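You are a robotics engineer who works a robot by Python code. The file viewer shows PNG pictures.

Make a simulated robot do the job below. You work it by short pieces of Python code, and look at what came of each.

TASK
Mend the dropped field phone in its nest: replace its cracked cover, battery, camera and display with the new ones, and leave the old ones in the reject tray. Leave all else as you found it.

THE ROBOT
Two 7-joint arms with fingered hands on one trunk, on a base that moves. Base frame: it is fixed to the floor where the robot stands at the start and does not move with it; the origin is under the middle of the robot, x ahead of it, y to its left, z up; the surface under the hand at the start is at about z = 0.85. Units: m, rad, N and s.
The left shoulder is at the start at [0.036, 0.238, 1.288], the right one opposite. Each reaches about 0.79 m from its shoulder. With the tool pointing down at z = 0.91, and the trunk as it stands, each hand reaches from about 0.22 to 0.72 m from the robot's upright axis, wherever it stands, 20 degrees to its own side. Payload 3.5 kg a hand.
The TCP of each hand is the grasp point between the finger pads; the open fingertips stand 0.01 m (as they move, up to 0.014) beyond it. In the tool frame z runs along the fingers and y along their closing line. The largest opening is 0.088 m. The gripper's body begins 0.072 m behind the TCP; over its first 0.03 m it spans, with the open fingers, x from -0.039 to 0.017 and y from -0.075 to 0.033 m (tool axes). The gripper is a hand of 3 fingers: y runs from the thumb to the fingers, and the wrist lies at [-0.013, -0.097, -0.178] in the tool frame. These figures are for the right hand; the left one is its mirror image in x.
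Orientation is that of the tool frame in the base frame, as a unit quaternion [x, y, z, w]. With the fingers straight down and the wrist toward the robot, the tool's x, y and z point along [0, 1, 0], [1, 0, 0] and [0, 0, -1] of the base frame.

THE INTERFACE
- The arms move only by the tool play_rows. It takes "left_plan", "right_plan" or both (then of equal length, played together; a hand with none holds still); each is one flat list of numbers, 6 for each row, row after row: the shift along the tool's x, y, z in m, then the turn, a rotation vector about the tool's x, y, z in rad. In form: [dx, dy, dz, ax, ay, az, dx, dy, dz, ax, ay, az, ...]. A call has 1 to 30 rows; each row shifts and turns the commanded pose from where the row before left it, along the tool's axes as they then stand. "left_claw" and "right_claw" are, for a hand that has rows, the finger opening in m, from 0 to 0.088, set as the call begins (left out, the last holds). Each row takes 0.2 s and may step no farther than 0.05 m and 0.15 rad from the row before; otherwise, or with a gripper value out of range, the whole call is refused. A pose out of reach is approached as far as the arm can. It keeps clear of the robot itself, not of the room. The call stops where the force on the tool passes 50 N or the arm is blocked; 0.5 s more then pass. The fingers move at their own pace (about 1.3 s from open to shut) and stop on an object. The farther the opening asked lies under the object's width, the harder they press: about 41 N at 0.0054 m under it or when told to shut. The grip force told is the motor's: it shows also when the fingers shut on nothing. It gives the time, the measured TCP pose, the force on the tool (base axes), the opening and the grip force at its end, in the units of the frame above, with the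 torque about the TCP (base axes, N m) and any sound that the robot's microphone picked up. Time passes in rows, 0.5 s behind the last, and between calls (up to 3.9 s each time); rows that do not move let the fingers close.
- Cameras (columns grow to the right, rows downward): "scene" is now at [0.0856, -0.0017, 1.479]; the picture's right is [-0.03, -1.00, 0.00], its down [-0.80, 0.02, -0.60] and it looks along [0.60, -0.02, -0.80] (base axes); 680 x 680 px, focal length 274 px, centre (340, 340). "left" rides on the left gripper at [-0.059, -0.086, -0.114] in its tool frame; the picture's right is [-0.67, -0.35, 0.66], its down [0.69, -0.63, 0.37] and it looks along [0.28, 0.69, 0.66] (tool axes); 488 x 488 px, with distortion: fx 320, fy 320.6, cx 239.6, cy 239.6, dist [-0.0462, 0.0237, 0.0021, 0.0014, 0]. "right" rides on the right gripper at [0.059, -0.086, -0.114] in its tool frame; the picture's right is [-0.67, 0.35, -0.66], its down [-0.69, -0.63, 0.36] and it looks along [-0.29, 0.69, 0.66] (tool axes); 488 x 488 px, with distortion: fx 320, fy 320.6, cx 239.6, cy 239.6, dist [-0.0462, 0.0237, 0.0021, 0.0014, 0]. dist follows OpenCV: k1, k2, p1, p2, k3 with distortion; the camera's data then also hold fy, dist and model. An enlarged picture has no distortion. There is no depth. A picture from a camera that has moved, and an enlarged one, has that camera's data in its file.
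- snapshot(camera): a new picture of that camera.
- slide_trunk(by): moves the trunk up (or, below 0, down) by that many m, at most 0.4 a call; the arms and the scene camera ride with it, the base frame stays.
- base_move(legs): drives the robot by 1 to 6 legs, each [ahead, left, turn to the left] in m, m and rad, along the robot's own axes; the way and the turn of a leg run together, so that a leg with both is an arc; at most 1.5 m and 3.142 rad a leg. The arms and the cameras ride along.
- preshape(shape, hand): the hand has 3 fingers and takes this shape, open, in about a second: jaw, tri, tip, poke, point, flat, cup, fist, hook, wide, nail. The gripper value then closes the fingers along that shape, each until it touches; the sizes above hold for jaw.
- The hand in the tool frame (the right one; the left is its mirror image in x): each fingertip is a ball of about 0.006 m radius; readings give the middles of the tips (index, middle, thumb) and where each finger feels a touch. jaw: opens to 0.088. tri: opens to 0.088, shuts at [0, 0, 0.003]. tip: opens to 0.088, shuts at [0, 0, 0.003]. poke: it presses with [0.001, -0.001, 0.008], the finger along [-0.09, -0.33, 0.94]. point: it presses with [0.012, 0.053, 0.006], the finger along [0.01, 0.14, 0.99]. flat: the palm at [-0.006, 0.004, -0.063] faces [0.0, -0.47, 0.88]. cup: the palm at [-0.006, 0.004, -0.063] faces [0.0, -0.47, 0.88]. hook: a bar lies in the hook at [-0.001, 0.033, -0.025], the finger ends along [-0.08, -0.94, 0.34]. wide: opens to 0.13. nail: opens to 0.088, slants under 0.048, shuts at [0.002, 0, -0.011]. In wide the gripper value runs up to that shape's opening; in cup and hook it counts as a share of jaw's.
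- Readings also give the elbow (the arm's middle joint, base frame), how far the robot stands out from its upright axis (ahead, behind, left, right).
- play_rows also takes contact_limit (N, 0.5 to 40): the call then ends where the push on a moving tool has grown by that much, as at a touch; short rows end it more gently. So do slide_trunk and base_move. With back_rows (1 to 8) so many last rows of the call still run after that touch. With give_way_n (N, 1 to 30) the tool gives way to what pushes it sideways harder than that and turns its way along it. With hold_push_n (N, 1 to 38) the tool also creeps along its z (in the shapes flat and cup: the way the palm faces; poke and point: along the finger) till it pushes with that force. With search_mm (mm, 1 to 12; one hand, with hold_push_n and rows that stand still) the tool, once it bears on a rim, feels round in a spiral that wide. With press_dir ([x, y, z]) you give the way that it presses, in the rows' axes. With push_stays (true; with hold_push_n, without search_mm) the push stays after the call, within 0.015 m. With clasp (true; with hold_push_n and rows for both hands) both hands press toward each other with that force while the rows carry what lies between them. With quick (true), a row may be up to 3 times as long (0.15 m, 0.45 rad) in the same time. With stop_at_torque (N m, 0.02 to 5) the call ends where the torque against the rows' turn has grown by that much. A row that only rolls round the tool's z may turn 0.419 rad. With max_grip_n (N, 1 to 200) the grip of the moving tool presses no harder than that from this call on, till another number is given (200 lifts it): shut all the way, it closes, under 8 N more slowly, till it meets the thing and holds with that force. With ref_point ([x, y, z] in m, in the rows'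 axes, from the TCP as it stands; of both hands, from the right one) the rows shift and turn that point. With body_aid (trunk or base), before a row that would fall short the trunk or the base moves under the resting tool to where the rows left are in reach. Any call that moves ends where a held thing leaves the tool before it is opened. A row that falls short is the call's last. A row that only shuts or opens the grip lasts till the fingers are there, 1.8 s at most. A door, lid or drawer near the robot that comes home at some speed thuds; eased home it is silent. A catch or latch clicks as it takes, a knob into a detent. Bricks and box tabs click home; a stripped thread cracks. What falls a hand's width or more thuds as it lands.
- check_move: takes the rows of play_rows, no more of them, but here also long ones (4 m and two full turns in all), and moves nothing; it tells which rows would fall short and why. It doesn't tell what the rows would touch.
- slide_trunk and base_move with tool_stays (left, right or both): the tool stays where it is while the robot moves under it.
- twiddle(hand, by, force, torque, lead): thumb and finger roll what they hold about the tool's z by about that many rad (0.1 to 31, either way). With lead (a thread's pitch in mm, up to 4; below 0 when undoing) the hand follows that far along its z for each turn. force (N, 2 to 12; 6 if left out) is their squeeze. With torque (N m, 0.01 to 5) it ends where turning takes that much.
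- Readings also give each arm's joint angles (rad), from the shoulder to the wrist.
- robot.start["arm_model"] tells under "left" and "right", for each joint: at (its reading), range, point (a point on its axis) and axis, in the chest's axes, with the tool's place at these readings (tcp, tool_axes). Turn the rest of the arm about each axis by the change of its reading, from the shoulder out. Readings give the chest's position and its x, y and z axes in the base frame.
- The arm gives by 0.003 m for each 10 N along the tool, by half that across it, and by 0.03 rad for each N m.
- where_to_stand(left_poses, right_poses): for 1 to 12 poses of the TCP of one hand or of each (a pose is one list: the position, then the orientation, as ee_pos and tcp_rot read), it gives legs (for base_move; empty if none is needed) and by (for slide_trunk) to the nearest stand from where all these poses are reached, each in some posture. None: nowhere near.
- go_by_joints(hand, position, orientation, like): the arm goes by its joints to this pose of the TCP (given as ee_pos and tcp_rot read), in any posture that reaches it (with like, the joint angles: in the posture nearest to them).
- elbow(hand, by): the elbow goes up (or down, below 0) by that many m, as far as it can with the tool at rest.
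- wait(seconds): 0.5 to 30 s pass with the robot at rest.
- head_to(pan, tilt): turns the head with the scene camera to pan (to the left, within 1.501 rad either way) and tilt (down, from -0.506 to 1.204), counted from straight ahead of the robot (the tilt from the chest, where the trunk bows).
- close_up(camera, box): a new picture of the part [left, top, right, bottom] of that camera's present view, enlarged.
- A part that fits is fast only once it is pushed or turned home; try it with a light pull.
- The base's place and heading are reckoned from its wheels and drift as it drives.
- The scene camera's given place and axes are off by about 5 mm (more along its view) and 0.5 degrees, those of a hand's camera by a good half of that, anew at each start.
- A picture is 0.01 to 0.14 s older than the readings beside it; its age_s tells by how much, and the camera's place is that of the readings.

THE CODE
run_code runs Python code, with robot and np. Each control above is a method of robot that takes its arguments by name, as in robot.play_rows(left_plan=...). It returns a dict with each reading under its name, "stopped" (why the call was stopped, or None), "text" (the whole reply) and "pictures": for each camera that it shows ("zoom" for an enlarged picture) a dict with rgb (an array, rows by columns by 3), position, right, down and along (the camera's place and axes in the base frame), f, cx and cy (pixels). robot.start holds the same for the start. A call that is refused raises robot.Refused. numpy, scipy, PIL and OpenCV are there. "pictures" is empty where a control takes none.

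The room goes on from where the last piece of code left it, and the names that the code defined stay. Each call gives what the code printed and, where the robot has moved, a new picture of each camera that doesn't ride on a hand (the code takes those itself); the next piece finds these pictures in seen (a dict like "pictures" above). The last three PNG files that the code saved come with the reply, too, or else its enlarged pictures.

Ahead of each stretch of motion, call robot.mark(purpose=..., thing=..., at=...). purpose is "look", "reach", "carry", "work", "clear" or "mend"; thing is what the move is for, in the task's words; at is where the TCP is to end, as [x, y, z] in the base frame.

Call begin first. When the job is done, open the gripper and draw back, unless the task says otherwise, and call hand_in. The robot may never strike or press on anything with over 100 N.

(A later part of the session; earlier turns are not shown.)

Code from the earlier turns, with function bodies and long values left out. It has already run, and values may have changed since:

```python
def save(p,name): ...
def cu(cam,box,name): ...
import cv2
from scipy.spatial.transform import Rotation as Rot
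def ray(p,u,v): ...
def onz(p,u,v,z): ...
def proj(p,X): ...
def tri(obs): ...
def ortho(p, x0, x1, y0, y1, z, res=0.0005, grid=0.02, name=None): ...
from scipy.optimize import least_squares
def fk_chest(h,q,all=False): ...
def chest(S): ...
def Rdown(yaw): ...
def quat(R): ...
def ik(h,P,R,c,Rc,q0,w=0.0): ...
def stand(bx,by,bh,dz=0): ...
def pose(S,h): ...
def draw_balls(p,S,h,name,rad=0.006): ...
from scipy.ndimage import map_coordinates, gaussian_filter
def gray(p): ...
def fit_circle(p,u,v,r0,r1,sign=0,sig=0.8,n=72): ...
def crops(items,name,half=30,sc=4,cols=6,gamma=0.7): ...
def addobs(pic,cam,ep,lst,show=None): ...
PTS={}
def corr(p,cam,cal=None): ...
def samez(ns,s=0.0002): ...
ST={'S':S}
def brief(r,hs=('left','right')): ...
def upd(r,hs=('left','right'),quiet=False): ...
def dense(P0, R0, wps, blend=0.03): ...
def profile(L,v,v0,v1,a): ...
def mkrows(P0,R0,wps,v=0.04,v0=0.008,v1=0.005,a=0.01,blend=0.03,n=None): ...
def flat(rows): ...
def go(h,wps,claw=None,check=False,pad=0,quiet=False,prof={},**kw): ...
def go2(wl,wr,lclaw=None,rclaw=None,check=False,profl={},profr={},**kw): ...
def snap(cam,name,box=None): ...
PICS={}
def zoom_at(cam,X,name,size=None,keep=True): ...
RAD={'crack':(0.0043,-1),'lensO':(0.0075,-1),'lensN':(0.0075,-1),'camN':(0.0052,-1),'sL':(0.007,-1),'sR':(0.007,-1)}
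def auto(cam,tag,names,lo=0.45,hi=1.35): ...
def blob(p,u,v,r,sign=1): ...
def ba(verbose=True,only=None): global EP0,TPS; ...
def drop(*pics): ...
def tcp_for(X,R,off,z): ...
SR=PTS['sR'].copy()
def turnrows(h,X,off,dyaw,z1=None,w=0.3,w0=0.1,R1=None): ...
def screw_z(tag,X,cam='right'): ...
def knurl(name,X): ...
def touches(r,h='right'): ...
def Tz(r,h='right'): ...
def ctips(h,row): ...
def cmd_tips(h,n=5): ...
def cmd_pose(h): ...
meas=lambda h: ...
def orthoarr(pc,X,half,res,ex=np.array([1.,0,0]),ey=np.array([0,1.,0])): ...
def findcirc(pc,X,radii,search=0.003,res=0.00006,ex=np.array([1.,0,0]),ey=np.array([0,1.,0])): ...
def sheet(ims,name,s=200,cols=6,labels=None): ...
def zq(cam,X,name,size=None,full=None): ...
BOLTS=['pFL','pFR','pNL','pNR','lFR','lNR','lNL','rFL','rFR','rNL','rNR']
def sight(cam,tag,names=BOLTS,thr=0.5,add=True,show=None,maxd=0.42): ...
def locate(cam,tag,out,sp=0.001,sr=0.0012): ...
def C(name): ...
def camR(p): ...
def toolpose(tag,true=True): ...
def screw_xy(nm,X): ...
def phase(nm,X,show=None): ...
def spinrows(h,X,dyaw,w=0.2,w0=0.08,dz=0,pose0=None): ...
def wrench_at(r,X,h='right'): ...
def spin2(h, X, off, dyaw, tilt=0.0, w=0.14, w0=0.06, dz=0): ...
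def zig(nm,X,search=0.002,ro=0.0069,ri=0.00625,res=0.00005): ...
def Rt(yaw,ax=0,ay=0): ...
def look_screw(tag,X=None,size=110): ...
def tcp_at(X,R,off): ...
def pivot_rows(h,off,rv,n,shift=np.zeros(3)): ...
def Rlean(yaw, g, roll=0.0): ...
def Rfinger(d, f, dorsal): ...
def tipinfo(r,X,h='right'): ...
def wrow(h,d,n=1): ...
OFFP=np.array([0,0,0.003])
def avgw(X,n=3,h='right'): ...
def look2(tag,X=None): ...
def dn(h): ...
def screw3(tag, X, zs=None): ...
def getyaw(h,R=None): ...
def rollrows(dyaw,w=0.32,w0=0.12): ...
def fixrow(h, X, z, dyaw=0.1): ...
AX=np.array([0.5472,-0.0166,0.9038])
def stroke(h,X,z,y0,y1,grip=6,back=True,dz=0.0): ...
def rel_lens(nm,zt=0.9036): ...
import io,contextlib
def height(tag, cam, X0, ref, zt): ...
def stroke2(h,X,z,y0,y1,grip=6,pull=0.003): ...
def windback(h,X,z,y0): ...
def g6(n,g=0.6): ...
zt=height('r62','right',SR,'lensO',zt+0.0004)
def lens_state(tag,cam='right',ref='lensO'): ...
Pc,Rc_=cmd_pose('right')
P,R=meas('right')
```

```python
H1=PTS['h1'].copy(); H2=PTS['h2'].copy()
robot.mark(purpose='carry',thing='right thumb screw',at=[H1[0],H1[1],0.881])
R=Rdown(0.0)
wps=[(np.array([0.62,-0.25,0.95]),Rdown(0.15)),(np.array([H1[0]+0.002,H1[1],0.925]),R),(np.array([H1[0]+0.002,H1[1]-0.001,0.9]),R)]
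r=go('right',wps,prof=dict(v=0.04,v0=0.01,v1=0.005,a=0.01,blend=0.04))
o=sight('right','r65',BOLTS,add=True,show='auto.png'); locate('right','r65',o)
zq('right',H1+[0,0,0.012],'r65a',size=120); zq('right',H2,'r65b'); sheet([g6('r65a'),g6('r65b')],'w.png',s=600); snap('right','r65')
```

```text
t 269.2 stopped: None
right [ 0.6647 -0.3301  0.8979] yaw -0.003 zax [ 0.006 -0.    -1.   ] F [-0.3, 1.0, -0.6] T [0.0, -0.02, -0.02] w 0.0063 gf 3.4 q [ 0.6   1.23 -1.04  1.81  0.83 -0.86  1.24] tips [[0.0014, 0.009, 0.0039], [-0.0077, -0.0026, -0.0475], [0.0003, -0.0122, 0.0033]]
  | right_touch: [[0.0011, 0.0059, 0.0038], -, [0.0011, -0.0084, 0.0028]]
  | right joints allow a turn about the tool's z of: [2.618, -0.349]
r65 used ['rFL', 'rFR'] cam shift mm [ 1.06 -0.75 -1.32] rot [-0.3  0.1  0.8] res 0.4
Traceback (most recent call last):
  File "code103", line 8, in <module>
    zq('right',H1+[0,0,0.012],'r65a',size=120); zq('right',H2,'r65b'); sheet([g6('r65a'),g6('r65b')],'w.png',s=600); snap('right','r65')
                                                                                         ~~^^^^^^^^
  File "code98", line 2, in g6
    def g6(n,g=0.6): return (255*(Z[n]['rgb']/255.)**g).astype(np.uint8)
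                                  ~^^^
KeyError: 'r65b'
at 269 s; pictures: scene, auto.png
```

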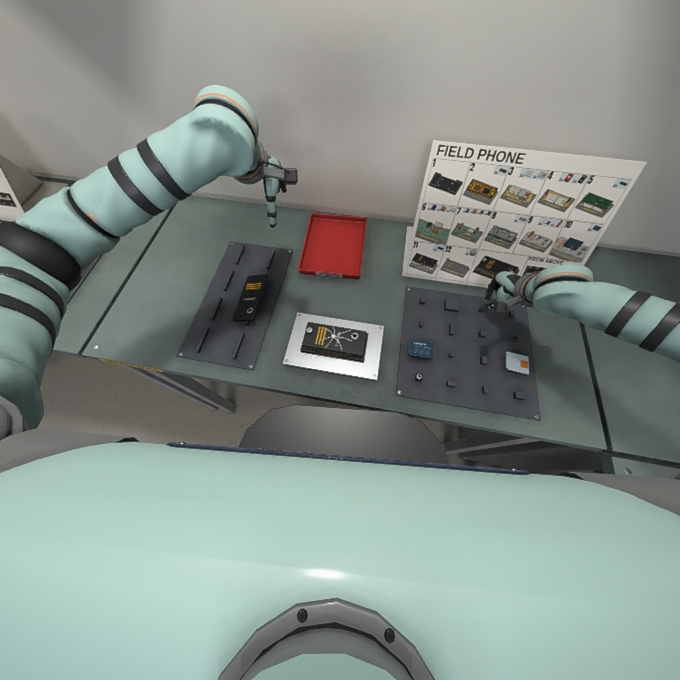

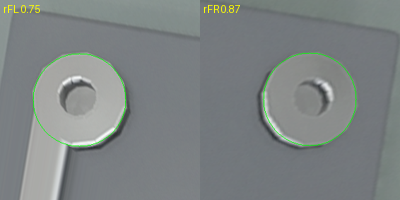

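```python
zq('scene',H1+[0,0,0.012],'s65a',size=34); o2=sight('scene','s65',BOLTS+['lFL'],add=True,thr=0.55); locate('scene','s65',o2)
sheet([g6('r65a'),g6('s65a')],'w.png',s=680)
```

```text
s65 used ['pFL', 'pFR', 'pNL', 'pNR', 'lFR', 'lNR', 'lNL', 'rFL', 'rNL', 'lFL'] cam shift mm [ 0.18 -0.1   0.04] rot [ 0.2  0.3 -0.2] res 0.6
at 269 s; pictures: w.png
```

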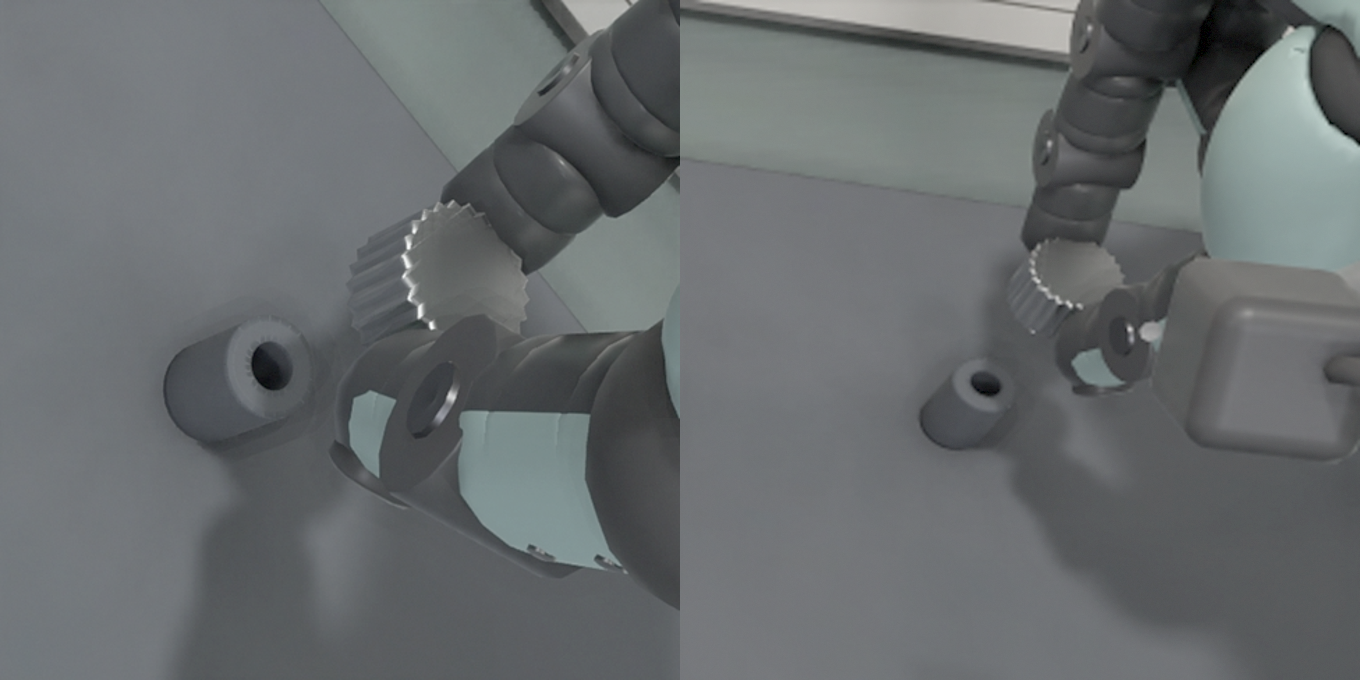

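```python
pc=C('r65a')
B,rb,s,v1=findcirc(pc,np.r_[H1[:2],0.8542],np.arange(0.0044,0.0056,0.0001),search=0.004); print('foot',B,rb,s)
Hh,rh,s,v2=findcirc(pc,H1,np.arange(0.0017,0.0028,0.0001),search=0.004); print('hole',Hh,rh,s)
def on_axis(pc,Y,A):
    o_=pc['position']; d=Y-o_; t=np.dot(A[:2]-o_[:2],d[:2])/np.dot(d[:2],d[:2]); Yz=o_+t*d; return Yz,np.linalg.norm(Yz[:2]-A[:2])
print('hole on axis',on_axis(pc,Hh,B))
P,R=toolpose('r65'); 
for zt_ in [-0.001,0,0.001]:
    X=P+R@[0.001,-0.002,zt_]; Y,ph,v3=zig('r65a',X,search=0.003); print('   in tool',R.T@(Y-P))
sheet([v1,v2,v3],'w.png',s=420); print(P,cmd_pose('right')[0])
```

```text
foot [ 0.6642 -0.3282  0.8542] 0.005100000000000002 0.47934789214451734
hole [ 0.6633 -0.3276  0.8668] 0.0023 0.949999657199781
hole on axis (array([ 0.6642, -0.3282,  0.8653]), np.float64(1.715241000643767e-05))
r65a phase 1.5 centre [ 0.6617 -0.3266  0.8993] contrast 1.77
   in tool [ 0.0038 -0.0031 -0.001 ]
r65a phase 10.5 centre [ 0.6631 -0.3266  0.8983] contrast 2.71
   in tool [ 0.0039 -0.0018 -0.    ]
r65a phase 10.5 centre [ 0.6638 -0.327   0.8973] contrast 2.52
   in tool [ 0.0035 -0.001   0.001 ]
[ 0.6648 -0.3305  0.8983] [ 0.665 -0.329  0.9  ]
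at 269 s; pictures: scene, w.png
```

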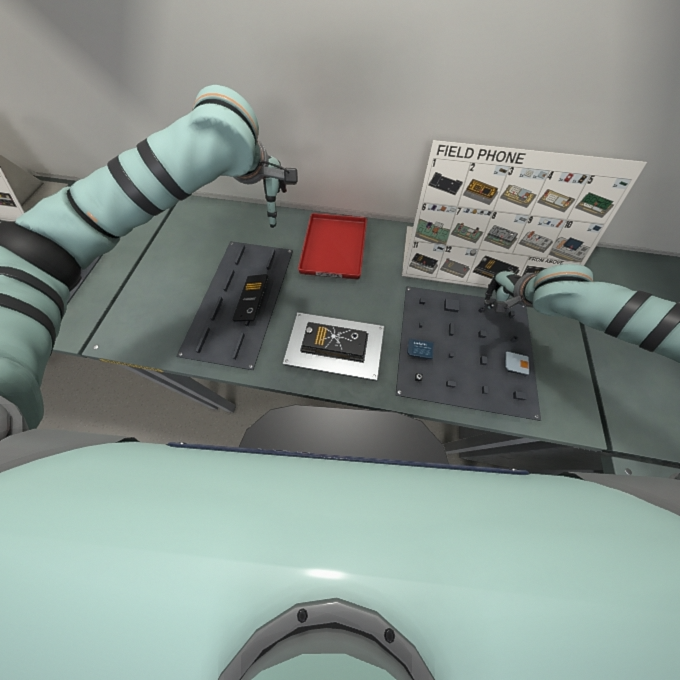

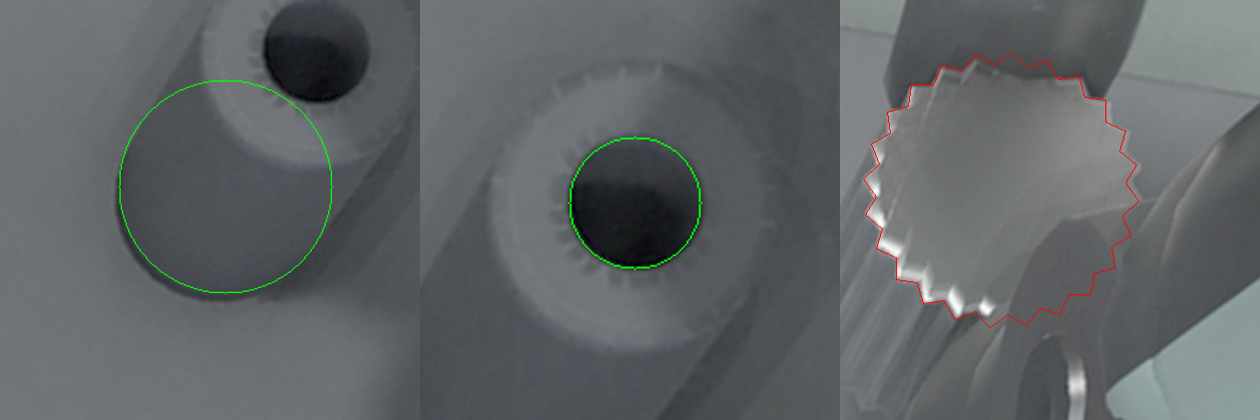

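```python
def zigfit(nm,X0,ph0,R0=np.eye(3),fixd=False,ro=0.0069,ri=0.00625,show=True):
    pc=C(nm); g=gaussian_filter(np.log(gray(pc)+12),1.0); gy,gx=np.gradient(g)
    th=np.radians(7.5*np.arange(49)); rr=np.where(np.arange(49)%2==0,ro,ri)
    def model(x):
        a=th+x[5]; V=np.stack([rr*np.cos(a),rr*np.sin(a),0*a],1)@Rot.from_rotvec([x[3],x[4],0]).as_matrix().T+x[:3]; return proj(pc,V)
    x=np.r_[X0,0,0,np.radians(ph0)]
    for it,rg in enumerate([4,3,2.5,2]):
        V=model(x); mids=[];ns=[];ts=[];ws=[]
        for k in range(48):
            d=V[k+1]-V[k]; L=np.linalg.norm(d); n=np.array([d[1],-d[0]])/L
            if L<5: continue
            off=np.arange(-rg,rg+.01,0.25); tt=np.linspace(0.25,0.75,5); pts=V[k]+tt[:,None,None]*d+off[None,:,None]*n
            gn=map_coordinates(gx,[pts[...,1],pts[...,0]],order=1)*n[0]+map_coordinates(gy,[pts[...,1],pts[...,0]],order=1)*n[1]
            pr=np.abs(gn.mean(0)); j=np.argmax(pr)
            if 0<j<len(off)-1 and pr[j]>0.025: mids.append(k); ns.append(n); ts.append((V[k]+0.5*d+off[j]*n)); ws.append(min(pr[j],0.08))
        mids=np.array(mids);ns=np.array(ns);ts=np.array(ts);ws=np.array(ws)/0.08
        def f(y):
            V=model(y); M=(V[mids]+V[mids+1])/2; return np.r_[np.sum((M-ts)*ns,1)*np.sqrt(ws)/0.6,(y[:3]-X0)/0.003,y[3:5]/0.2]
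        s=least_squares(f,x,loss='cauchy',x_scale=[1e-3]*3+[0.05]*3); x=s.x
    sd=np.sqrt(np.diag(np.linalg.inv(s.jac.T@s.jac))); vis=g6(nm).copy(); cv2.polylines(vis,[np.round(model(x)).astype(np.int32)],True,(255,0,0),1)
    print(nm,'centre',x[:3],'tilt',x[3:5].round(3),'sd',sd[:5].round(4),'n',len(mids)); return x,vis
ims=[]
for nm,tag,X,ph in [('r53a','r53',[0.5472,-0.0163,0.9042],3.75),('r52a','r52',[0.5477,-0.0168,0.9036],13.5),('r65a','r65',[0.6631,-0.3266,0.8983],10.5)]:
    x,vis=zigfit(nm,np.array(X),ph); P,R=toolpose(tag); print('   in tool',R.T@(x[:3]-P),PICS[tag].get('right_touch')); ims.append(vis[120:380,140:400])
sheet(ims,'w.png',s=450)
```

```text
r53a centre [ 0.5452 -0.0151  0.9068] tilt [-0.011  0.01 ] sd [0.0004 0.0002 0.0005 0.0074 0.0066] n 43
   in tool [ 0.0018 -0.0031 -0.0005] None
r52a centre [ 0.5458 -0.0186  0.9064] tilt [-0.025  0.   ] sd [0.0005 0.0005 0.0008 0.0134 0.0107] n 27
   in tool [ 0.0015 -0.0042 -0.0007] [[0.0003, 0.0056, 0.0028], None, [0.0003, -0.0093, 0.0019]]
r65a centre [ 0.6616 -0.3257  0.9004] tilt [-0.018  0.053] sd [0.0005 0.0003 0.0006 0.0085 0.0087] n 35
   in tool [ 0.0048 -0.0032 -0.002 ] [[0.0011, 0.0059, 0.0038], None, [0.0011, -0.0084, 0.0028]]
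at 269 s; pictures: w.png
```

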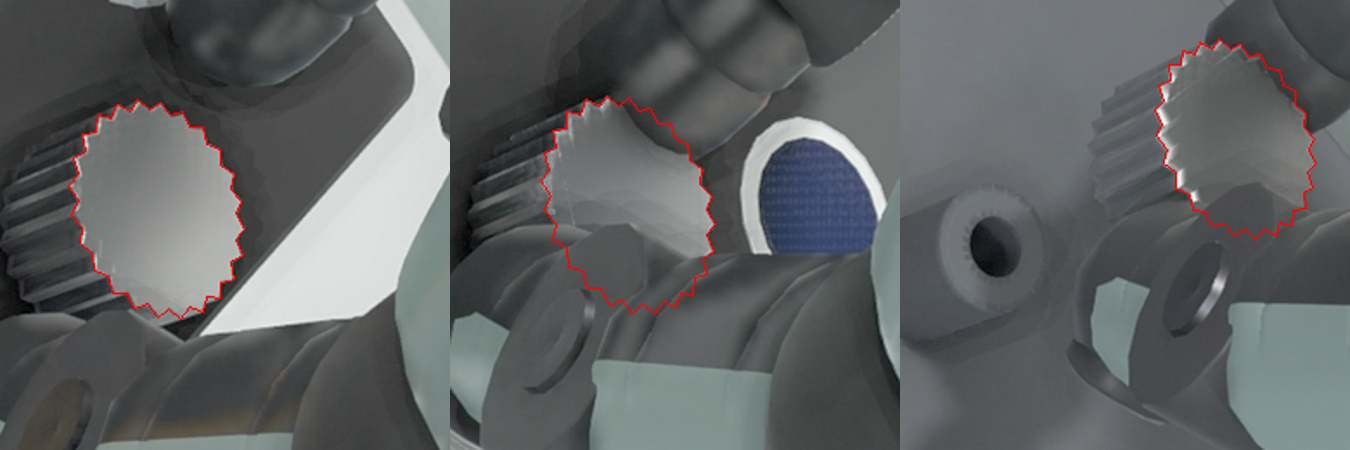

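```python
import functools
zigfit=functools.partial(zigfit,ro=0.00706,ri=0.0064); zig=functools.partial(zig,ro=0.00706,ri=0.0064)
HOLE=np.array([0.6636,-0.3278,0.8662])
Pc,Rc_=cmd_pose('right')
r=go('right',[(Pc+[0.0007,-0.0009,-0.0145],Rc_)],prof=dict(v=0.005,v0=0.004,v1=0.002,a=0.002),quiet=True)
def screw_pose(tag,cam,off):
    o=sight(cam,tag,BOLTS,add=False); locate(cam,tag,o); P,R=toolpose(tag); X=P+R@off
    zq(cam,X+[0,0,-0.005],tag+'a',size=110)
    with contextlib.redirect_stdout(io.StringIO()): Y,ph,_=zig(tag+'a',X,search=0.003)
    x,vis=zigfit(tag+'a',Y,ph); ax=Rot.from_rotvec([x[3],x[4],0]).apply([0,0,-1.]); tip=x[:3]+0.0135*ax
    print('  in tool',R.T@(x[:3]-P),'shank tip',tip); return x,tip,vis
x,tip,vis=screw_pose('r66','right',np.array([0.0035,-0.0012,0.0007])); print('tip-hole',tip-HOLE)
Hh,rh,s,v2=findcirc(C('r66a'),HOLE,[0.0023]); print('hole now',Hh,s); sheet([vis,v2],'w.png',s=488)
```

```text
r66 used ['rFL', 'rFR'] cam shift mm [-0.38  0.54  0.32] rot [ 0.1 -0.2  0.3] res 0.1
r66a centre [ 0.6644 -0.3266  0.8851] tilt [-0.016  0.053] sd [0.0004 0.0003 0.0006 0.0078 0.0091] n 35
  in tool [ 0.0035 -0.0012  0.0006] shank tip [ 0.6636 -0.3268  0.8716]
tip-hole [0.     0.001  0.0054]
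hole now [ 0.6635 -0.3279  0.8662] 0.4416015578645612
at 270 s; pictures: scene, w.png
```

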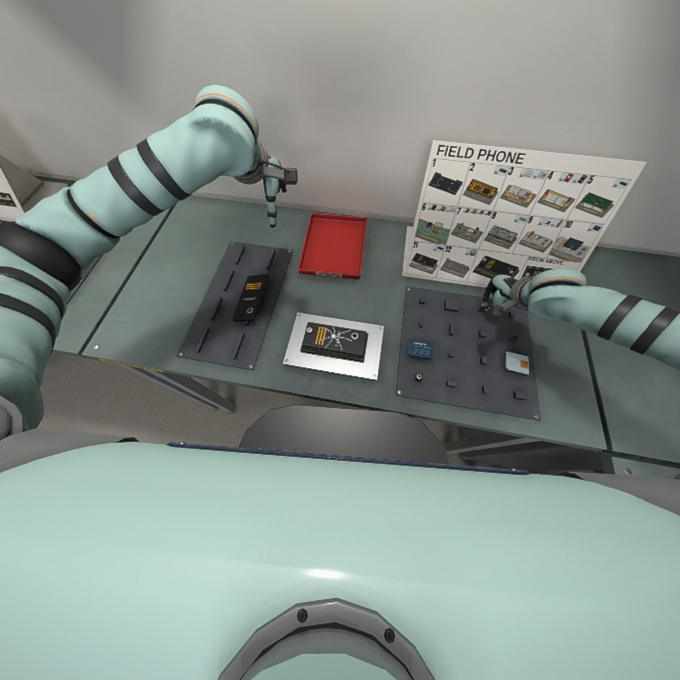

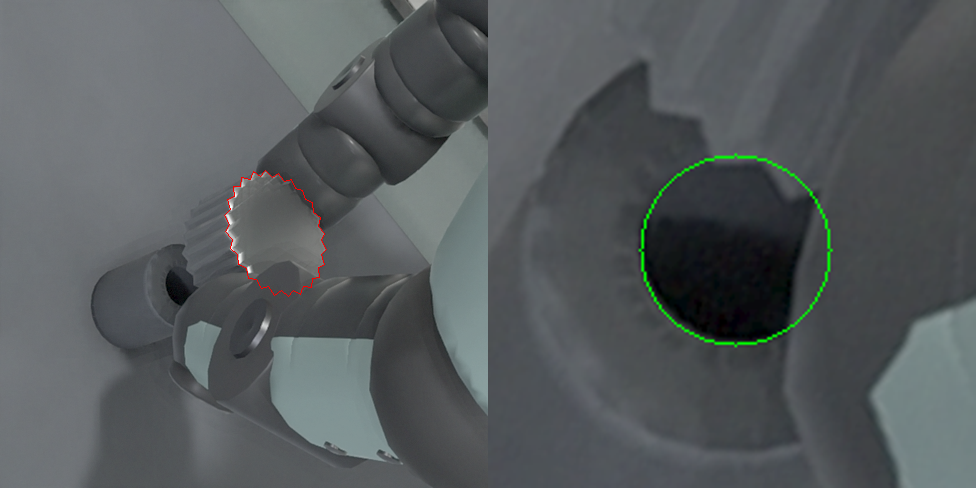

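```python
Pc,Rc_=cmd_pose('right')
r=go('right',[(Pc+[0.0,-0.001,-0.003],Rc_),(Pc+[0.0001,-0.001,-0.0118],Rc_)],prof=dict(v=0.0015,v0=0.0015,v1=0.001,a=0.001,blend=0.001),contact_limit=1.5)
x,tip,vis=screw_pose('r67','right',np.array([0.0035,-0.0012,0.0005])); print('tip-hole',tip-HOLE); zq('scene',H1+[0,0,0.005],'s67',size=30); sheet([vis,g6('s67')],'w.png',s=488)
```

```text
t 271.7 stopped: stopped in row 5 (right hand): the force on the tool changed by as much as was asked; the commanded pose now lies on the row's line, as far along as the tool got
right [ 0.6673 -0.3304  0.8815] yaw -0.003 zax [ 0.006 -0.    -1.   ] F [0.6, -0.1, 0.1] T [0.02, 0.0, -0.02] w 0.0073 gf 4.2 q [ 0.59  1.18 -1.04  1.76  0.79 -0.83  1.23] tips [[0.0014, 0.009, 0.0039], [-0.0076, -0.003, -0.0455], [-0.0004, -0.013, 0.0025]]
  | right_touch: [[0.002, 0.0051, 0.0045], -, [0.0006, -0.0081, 0.0035]]
  | right joints allow a turn about the tool's z of: [2.618, -0.349]
  | stopped in row 5 (right hand): the force on the tool changed by as much as was asked; the commanded pose now lies on the row's line, as far along as the tool got
r67 used ['rFR'] cam shift mm [-0.18 -0.   -0.13] rot [-0.1 -0.   0. ] res 0.0
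r67a centre [ 0.6656 -0.327   0.8805] tilt [0.001 0.045] sd [0.0004 0.0003 0.0006 0.0077 0.0079] n 35
  in tool [ 0.0035 -0.0014  0.0004] shank tip [ 0.665 -0.327  0.867]
tip-hole [0.0014 0.0008 0.0008]
at 272 s; pictures: scene, w.png
```

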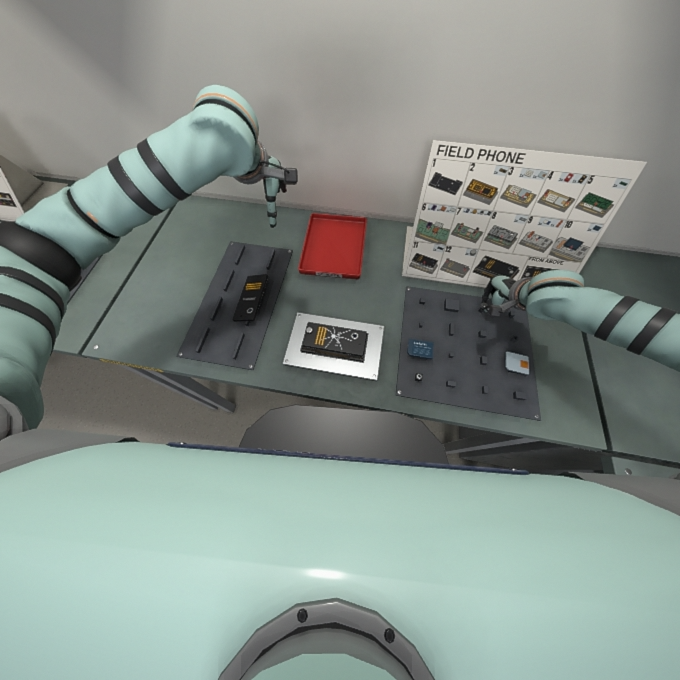

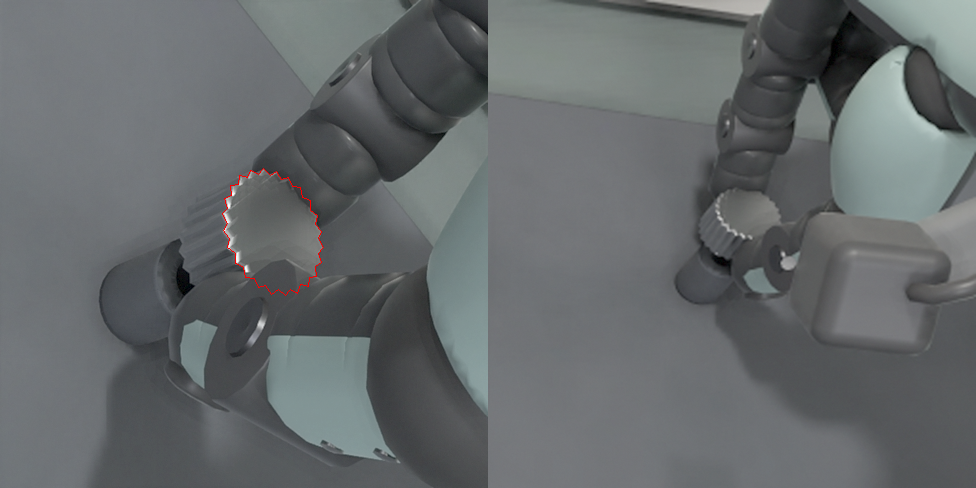

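```python
for nm in ['r65a','r66a','r67a']:
    Hh,rh,s,v2=findcirc(C(nm),HOLE,[0.0023],search=0.002); Ho,rh2,s2,v3=findcirc(C(nm),HOLE-[0,0,0.0005],[0.005],search=0.002); B,rb,s3,v1=findcirc(C(nm),np.r_[HOLE[:2],0.8542],[0.0052],search=0.002)
    print(nm,'hole',Hh,round(s,2),'rim',Ho,round(s2,2),'foot',B,round(s3,2))
sheet([v2,v3,v1],'w.png',s=400); print(cmd_pose('right')[0])
```

```text
r65a hole [ 0.6637 -0.3279  0.8662] 0.93 rim [ 0.6639 -0.328   0.8657] 0.52 foot [ 0.6642 -0.3283  0.8542] 0.45
r66a hole [ 0.6635 -0.3279  0.8662] 0.43 rim [ 0.6637 -0.3279  0.8657] 0.28 foot [ 0.6637 -0.3281  0.8542] 0.43
r67a hole [ 0.6635 -0.3276  0.8662] 0.19 rim [ 0.6636 -0.3276  0.8657] 0.18 foot [ 0.6637 -0.3279  0.8542] 0.51
[ 0.666 -0.33   0.881]
at 272 s; pictures: scene, w.png
```

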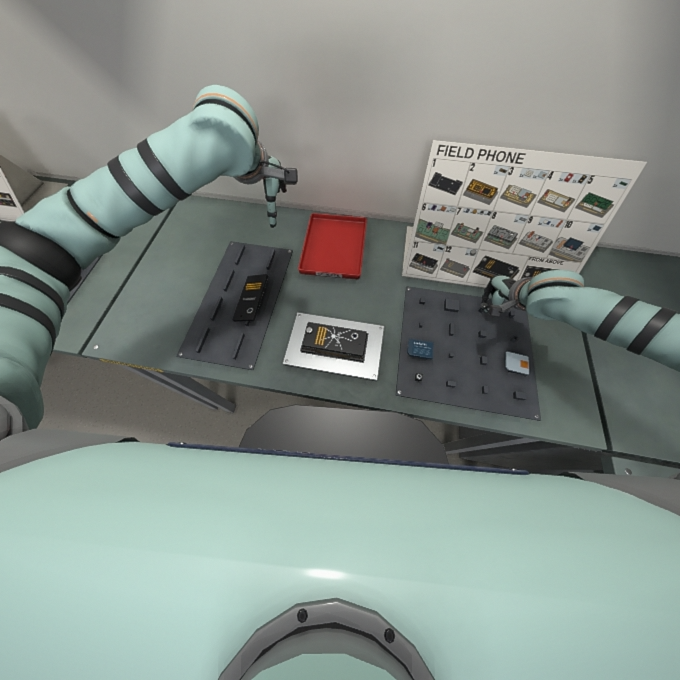

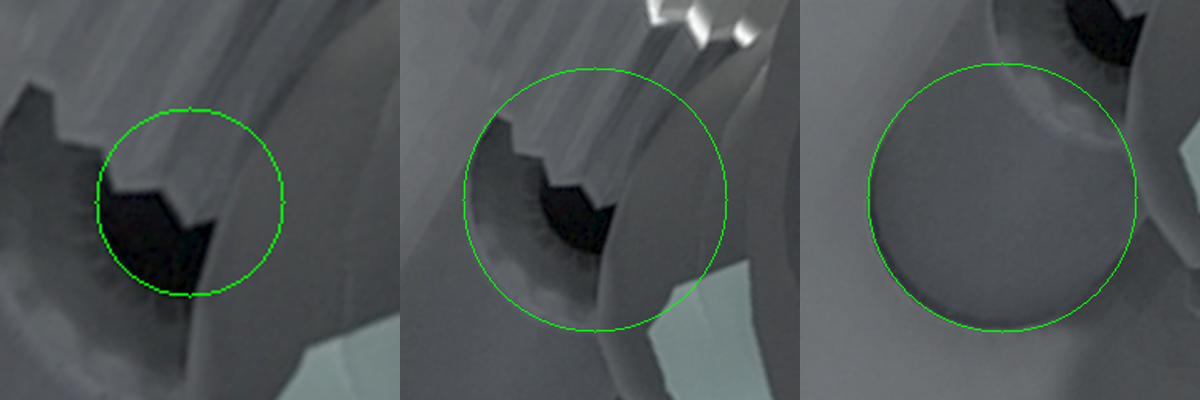

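```python
Pc,Rc_=cmd_pose('right')
r=go('right',[(Pc+[-0.0015,-0.0005,0.0003],Rc_)],prof=dict(v=0.001,v0=0.001,v1=0.001),quiet=True)
def rel_holder(tag,HOLE,off):
    x,tip,vis=screw_pose(tag,'right',off); B,rb,s3,v1=findcirc(C(tag+'a'),np.r_[HOLE[:2],0.8542],[0.0052],search=0.003)
    h=B[:2]+[-0.0002,0.0003]; print('foot %.2f'%s3,'tip-hole',np.r_[tip[:2]-h,tip[2]-HOLE[2]]); sheet([vis,v1],'w.png',s=488); return tip[:2]-h,x
e,x=rel_holder('r68',HOLE,np.array([0.0035,-0.0012,0.0005]))
```

```text
r68 used ['rFR'] cam shift mm [0.08 0.03 0.03] rot [ 0.  0. -0.] res 0.0
r68a centre [ 0.6649 -0.3277  0.8809] tilt [-0.002  0.058] sd [0.0005 0.0003 0.0007 0.0081 0.0088] n 34
  in tool [ 0.0039 -0.0014  0.0001] shank tip [ 0.6641 -0.3278  0.8674]
foot 0.44 tip-hole [ 0.0002 -0.0002  0.0012]
at 272 s; pictures: scene, w.png
```

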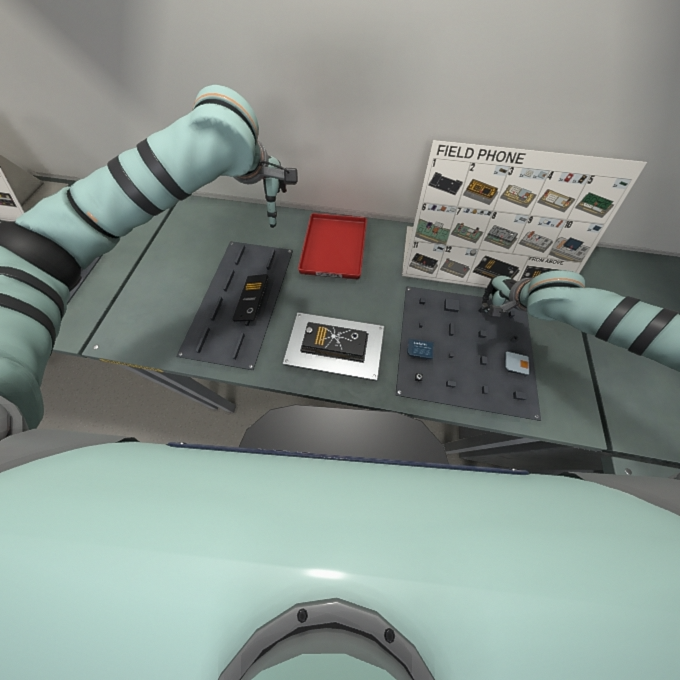

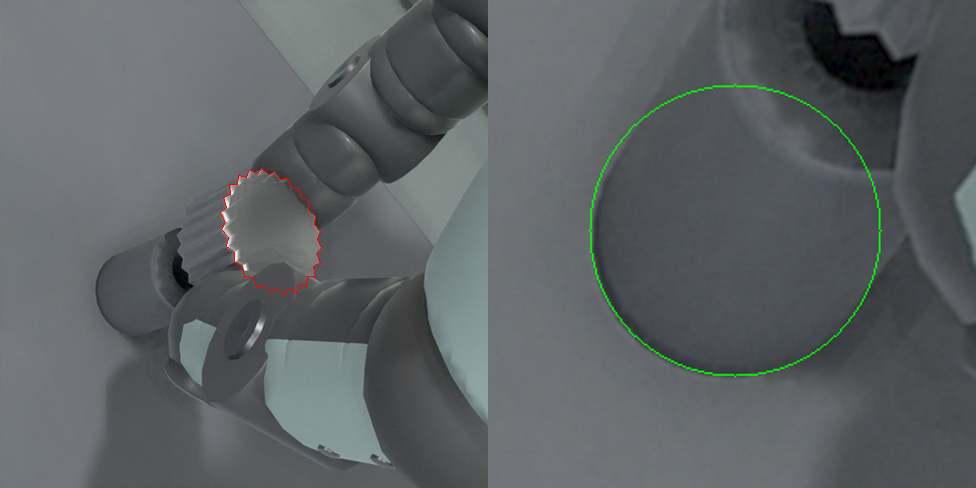

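```python
Pc,Rc_=cmd_pose('right')
r=go('right',[(Pc+[-0.0003,0.0001,-0.007],Rc_)],prof=dict(v=0.0012,v0=0.0012,v1=0.001),contact_limit=2.0)
e,x=rel_holder('r69',HOLE,np.array([0.0035,-0.0012,0.0]))
```

```text
t 273.9 stopped: None
right [ 0.6626 -0.3298  0.8741] yaw -0.003 zax [ 0.007  0.001 -1.   ] F [0.0, 0.3, 1.6] T [-0.02, -0.02, -0.02] w 0.0081 gf 3.7 q [ 0.57  1.18 -1.04  1.75  0.77 -0.83  1.24] tips [[0.0014, 0.009, 0.0039], [-0.0076, -0.003, -0.0455], [0.0006, -0.0121, 0.0014]]
  | right_touch: [[0.0023, 0.0059, 0.0042], -, [0.0011, -0.0084, 0.0022]]
  | right joints allow a turn about the tool's z of: [2.618, -0.349]
r69 used ['rFR'] cam shift mm [ 0.19 -0.25  0.44] rot [ 0.   0.2 -0.1] res 0.1
r69a centre [ 0.6633 -0.3271  0.8747] tilt [-0.004  0.028] sd [0.0004 0.0003 0.0005 0.0073 0.0078] n 36
  in tool [ 0.0037 -0.0012 -0.0001] shank tip [ 0.6629 -0.3272  0.8612]
foot 0.25 tip-hole [-0.0012  0.0008 -0.005 ]
at 274 s; pictures: scene, w.png
```

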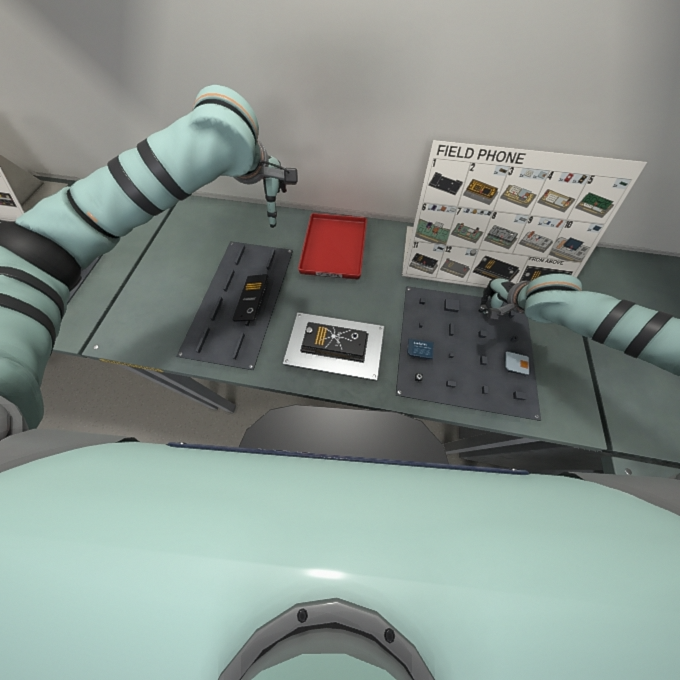

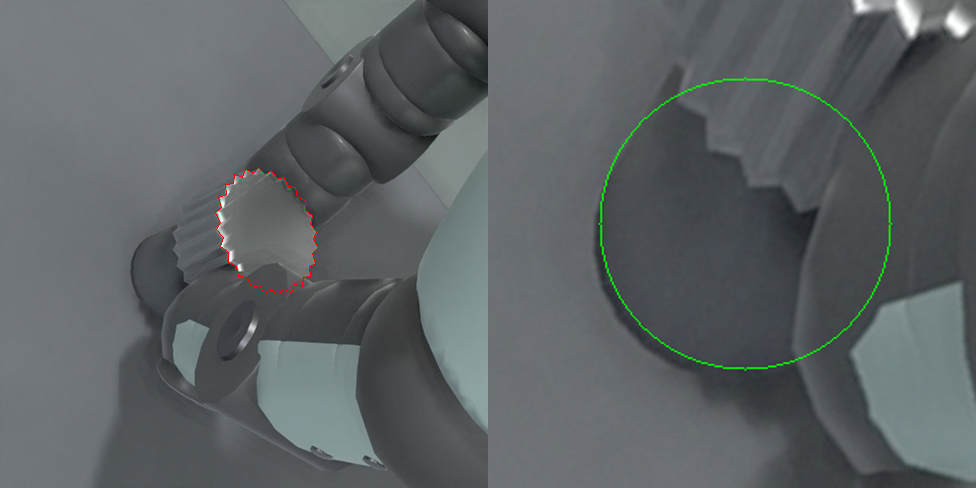

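```python
robot.mark(purpose='clear',thing='right thumb screw',at=[0.663,-0.33,0.90])
upd(robot.play_rows(right_plan=[0]*6,right_claw=0.024),('right',),True)
SL=PTS['sL'].copy(); cc,RR=chest(ST['S'])
for q0 in [np.array([0.27,0.61,-0.75,1.64,2.05,-0.82,0.1]),np.array([0.6,0.5,-1.3,1.8,-0.2,-0.8,2.6])]:
    q=q0
    for yaw in [1.2,0.9,0.6,0.3,0.0,-0.3]:
        R=Rt(yaw,0,1.12); q,ep,er,mg=ik('right',np.r_[SL[:2],0.9015]-R@OFFP,R,cc,RR,q); pts=fk_chest('right',q,True)[2]
        print(yaw,q.round(2),'%.3f mg %.2f'%(ep,mg),'elbow',(cc+RR@pts[3]).round(2),'wrist',(cc+RR@pts[5]).round(3))
zq('right',HOLE+[0,0,0.008],'r70',size=110); sheet([g6('r70')],'w.png',s=400)
```

```text
1.2 [ 0.89 -0.01 -0.75  0.53  2.4  -1.71 -0.1 ] 0.000 mg 0.39 elbow [ 0.47 -0.17  1.09] wrist [ 0.7   -0.053  0.969]
0.9 [ 0.63  0.16 -0.73  1.05  2.15 -1.31  0.07] 0.000 mg 0.56 elbow [ 0.42 -0.23  1.04] wrist [ 0.65  -0.082  0.969]
0.6 [ 0.42  0.23 -0.71  1.36  1.83 -0.98  0.23] 0.000 mg 0.63 elbow [ 0.36 -0.26  1.01] wrist [ 0.593 -0.095  0.969]
0.3 [ 0.2   0.17 -0.62  1.58  1.36 -0.79  0.47] 0.000 mg 0.57 elbow [ 0.3  -0.25  0.99] wrist [ 0.535 -0.091  0.969]
0.0 [-0.07 -0.05 -0.5   1.71  0.9  -0.73  0.6 ] 0.000 mg 0.35 elbow [ 0.22 -0.19  0.98] wrist [ 0.481 -0.07   0.969]
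-0.3 [-0.34 -0.31 -0.46  1.75  0.54 -0.56  0.55] 0.000 mg 0.09 elbow [ 0.16 -0.1   1.  ] wrist [ 0.436 -0.034  0.969]
1.2 [ 1.12  0.08 -1.68  0.54 -0.65  1.47  1.9 ] 0.000 mg 0.48 elbow [ 0.5  -0.18  1.13] wrist [ 0.7   -0.053  0.969]
0.9 [ 1.03  0.36 -1.58  1.07 -0.49  0.87  2.19] 0.000 mg 0.76 elbow [ 0.49 -0.26  1.13] wrist [ 0.65  -0.082  0.969]
0.6 [ 0.91  0.49 -1.5   1.38 -0.36  0.38  2.34] 0.000 mg 0.66 elbow [ 0.47 -0.31  1.11] wrist [ 0.593 -0.095  0.969]
0.3 [ 0.73  0.54 -1.39  1.6  -0.28 -0.07  2.43] 0.000 mg 0.57 elbow [ 0.43 -0.33  1.08] wrist [ 0.535 -0.091  0.969]
0.0 [ 0.5   0.48 -1.25  1.73 -0.29 -0.46  2.49] 0.000 mg 0.51 elbow [ 0.37 -0.33  1.04] wrist [ 0.481 -0.07   0.969]
-0.3 [ 0.27  0.34 -1.13  1.78 -0.42 -0.77  2.57] 0.000 mg 0.43 elbow [ 0.31 -0.29  1.  ] wrist [ 0.436 -0.033  0.969]
at 275 s; pictures: scene, w.png
```

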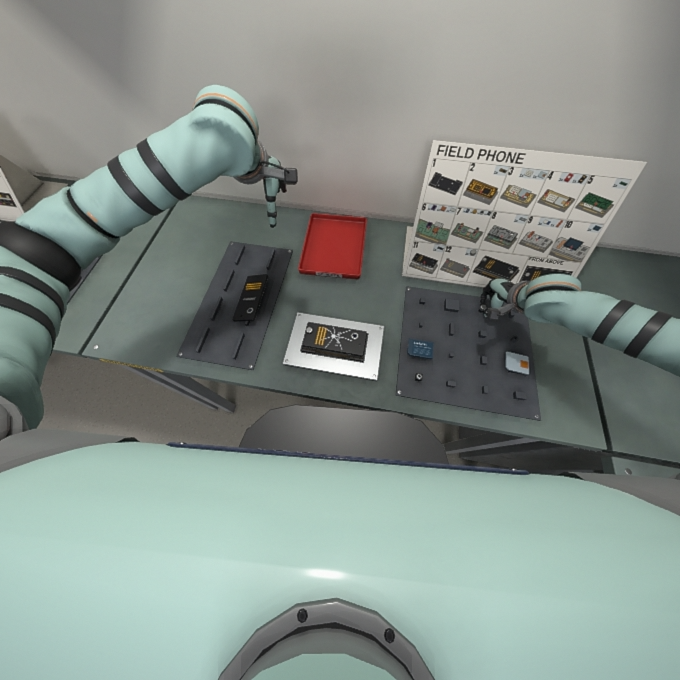

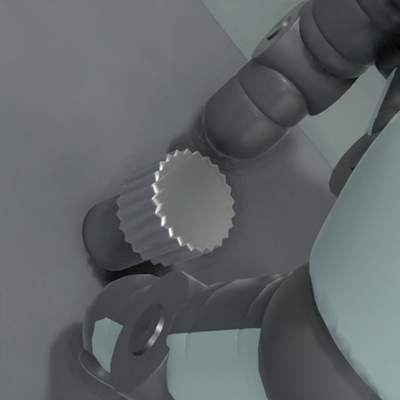

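```python
Pc,Rc_=cmd_pose('right'); RH=Rt(0.15,0,1.12); SLn=SL.copy()
robot.mark(purpose='reach',thing='left thumb screw of the cracked cover',at=[SL[0],SL[1],0.912])
wps=[(Pc+[0,0,0.04],Rc_),(np.array([0.60,-0.10,0.965]),Rt(0.1,0,0.6)),(tcp_at([SL[0],SL[1],0.945],RH,OFFP),RH),(tcp_at([SL[0],SL[1],0.913],RH,OFFP),RH)]
pr=dict(v=0.045,v0=0.008,v1=0.005,a=0.01,blend=0.03)
rows=mkrows(Pc,Rc_,wps,**pr); print(len(rows))
P,R=wps[-1]; P=P-[0,0,0.011]; ex=[np.r_[R.T@[0,0,-0.011],0,0,0]]
for k in range(6):
    R2=Rot.from_euler('z',0.15).as_matrix()@R; P2=P+R@OFFP-R2@OFFP; ex.append(np.r_[R.T@(P2-P),Rot.from_matrix(R.T@R2).as_rotvec()]); P,R=P2,R2
print(robot.check_move(right_plan=flat(np.vstack([rows,ex])))['text'])
```

```text
16
every row is in reach
right fingertips at the last pose, as now bent (base frame): [[0.587, 0.114, 0.902], [0.613, 0.074, 0.915], [0.57, 0.082, 0.903]]
at 275 s; pictures: scene
```

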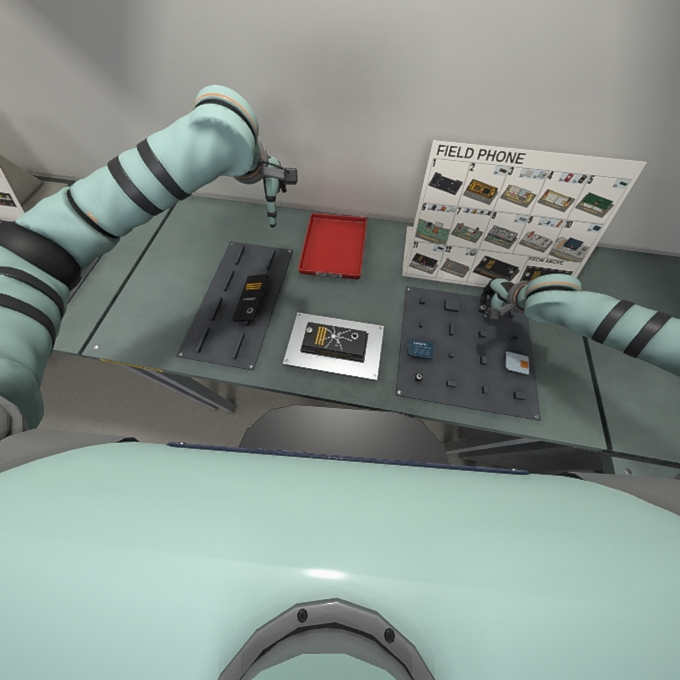

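```python
r=go('right',wps,prof=pr); print(r['right_elbow'])
o=sight('right','r71',BOLTS,add=False); locate('right','r71',o)
Y,ph=look2('r71a',SL); P,R=toolpose('r71'); print(Y,P+R@OFFP,cmd_pose('right')[0]+R@OFFP)
Ys,phs,vis=zig('r71as',SL)
```

```text
t 279.6 stopped: None
right [0.5791 0.0972 0.9153] yaw 0.149 zax [-0.132  0.889 -0.438] F [0.3, 0.9, -0.5] T [-0.01, -0.03, -0.03] w 0.0254 gf 0.0 q [ 0.4   0.44 -1.02  1.73  0.59 -0.36  1.42] tips [[-0.0002, 0.0187, 0.0029], [-0.0072, -0.0025, -0.0398], [0.0003, -0.019, 0.0012]]
  | right joints allow a turn about the tool's z of: [1.571, -5.411]
[0.3489, -0.3198, 1.0197]
r71 used ['pFL', 'pNL', 'lNR'] cam shift mm [-0.35  0.83  0.07] rot [-0.  -0.4 -0.3] res 0.5
r71a phase 5.25 centre [0.5788 0.0986 0.9033] contrast 3.57
[0.5788 0.0986 0.9033] [0.5797 0.0991 0.9124] [0.5782 0.0987 0.9134]
r71as phase 5.25 centre [0.5785 0.0992 0.9033] contrast 3.97
at 280 s; pictures: scene, w.png
```

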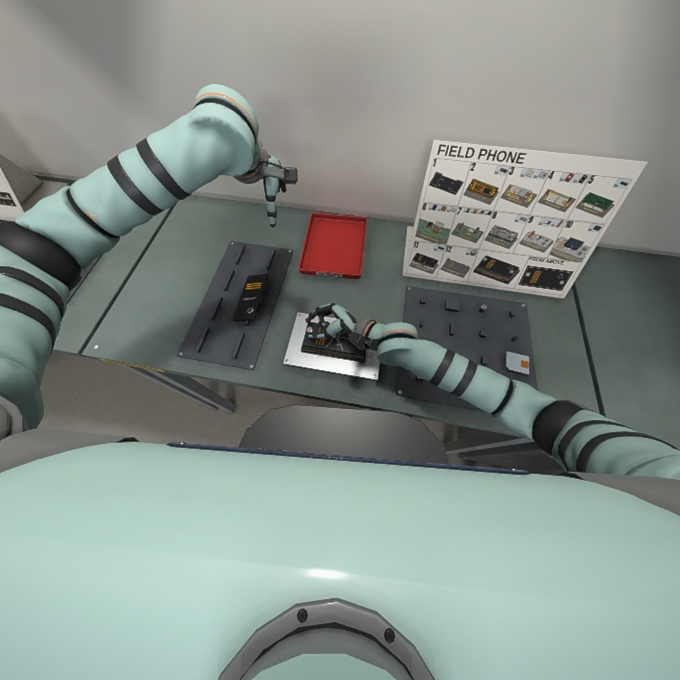

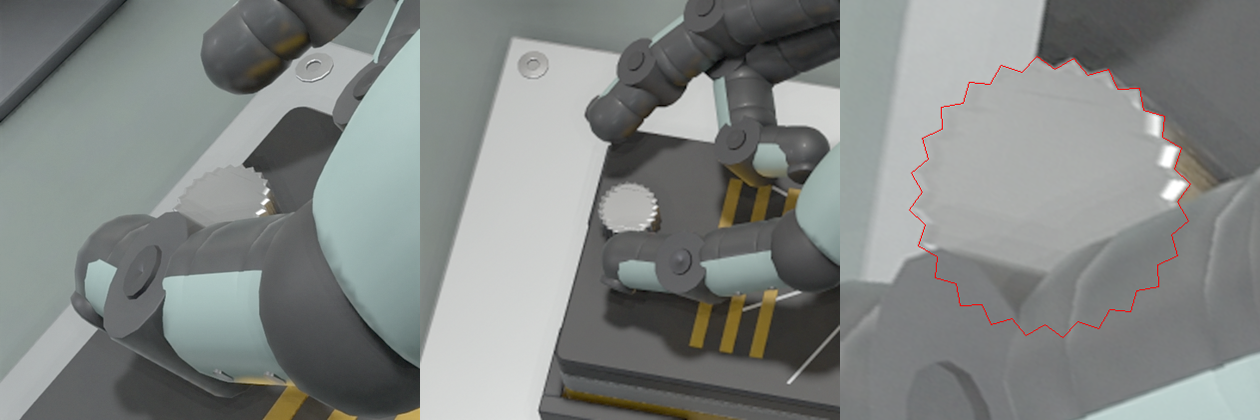

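```python
SLn=np.array([0.5786,0.0988,0.9033])
robot.mark(purpose='work',thing='left thumb screw of the cracked cover',at=[SL[0],SL[1],0.901])
r=go('right',[(tcp_at([0.578,0.0992,0.902],RH,OFFP),RH)],claw=0.022,prof=dict(v=0.004,v0=0.003,v1=0.002,a=0.002),quiet=True)
r=upd(robot.play_rows(right_plan=[0]*24,hold_push_n=14,press_dir=dn('right')),('right',))
r=upd(robot.play_rows(right_plan=[0]*36,right_claw=0.0,max_grip_n=25,hold_push_n=15,press_dir=dn('right')),('right',))
P,R_=meas('right'); print('tips',P+np.array(r['right_fingertips'])@R_.T-SLn); wrench_at(r,SLn); look2('r72',SLn)
```

```text
t 281.9 stopped: None
right [0.58   0.0979 0.9007] yaw 0.152 zax [-0.135  0.893 -0.43 ] F [-1.3, 1.2, 9.8] T [0.09, -0.05, 0.13] w 0.0224 gf 8.0 q [ 0.41  0.43 -1.05  1.66  0.58 -0.28  1.38] tips [[0.0006, 0.0155, 0.0035], [-0.0078, -0.003, -0.0423], [0.0028, -0.0128, 0.0017]]
  | left_mean force: [-0.22, -0.04, -0.01]
  | right_mean force: [0.71, 1.68, 8.82]
  | right_touch: [[-0.003, 0.0183, 0.0067], -, [-0.0005, -0.0119, 0.0072]]
  | right joints allow a turn about the tool's z of: [1.745, -5.411]
t 283.6 stopped: None
right [0.578  0.1025 0.8995] yaw 0.152 zax [-0.132  0.893 -0.431] F [-3.3, 9.1, 14.4] T [0.01, -0.14, 0.05] w 0.0139 gf 24.4 q [ 0.4   0.42 -1.05  1.66  0.57 -0.27  1.38] tips [[0.0018, 0.0085, 0.0006], [-0.0065, -0.0023, -0.0492], [0.0038, -0.0088, 0.0013]]
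  | left_mean force: [-0.14, -0.11, 0.01]
  | right_mean force: [-2.28, 9.51, 13.12]
  | right_touch: [[-0.0005, 0.0074, 0.0016], [-0.0144, 0.0198, -0.0225], [0.0025, -0.0057, -0.0004]]
  | right joints allow a turn about the tool's z of: [1.745, -2.269]
tips [[ 0.0076  0.0063 -0.0023]
 [ 0.0041 -0.0433  0.0115]
 [-0.0098  0.0051 -0.001 ]]
about point: F [-3.3  9.1 14.4] T base [ 0.098 -0.119  0.057] T tool [-0.007  0.079 -0.143]
r72 phase 5.25 centre [0.5793 0.0985 0.9033] contrast 2.44
at 284 s; pictures: scene, w.png
```

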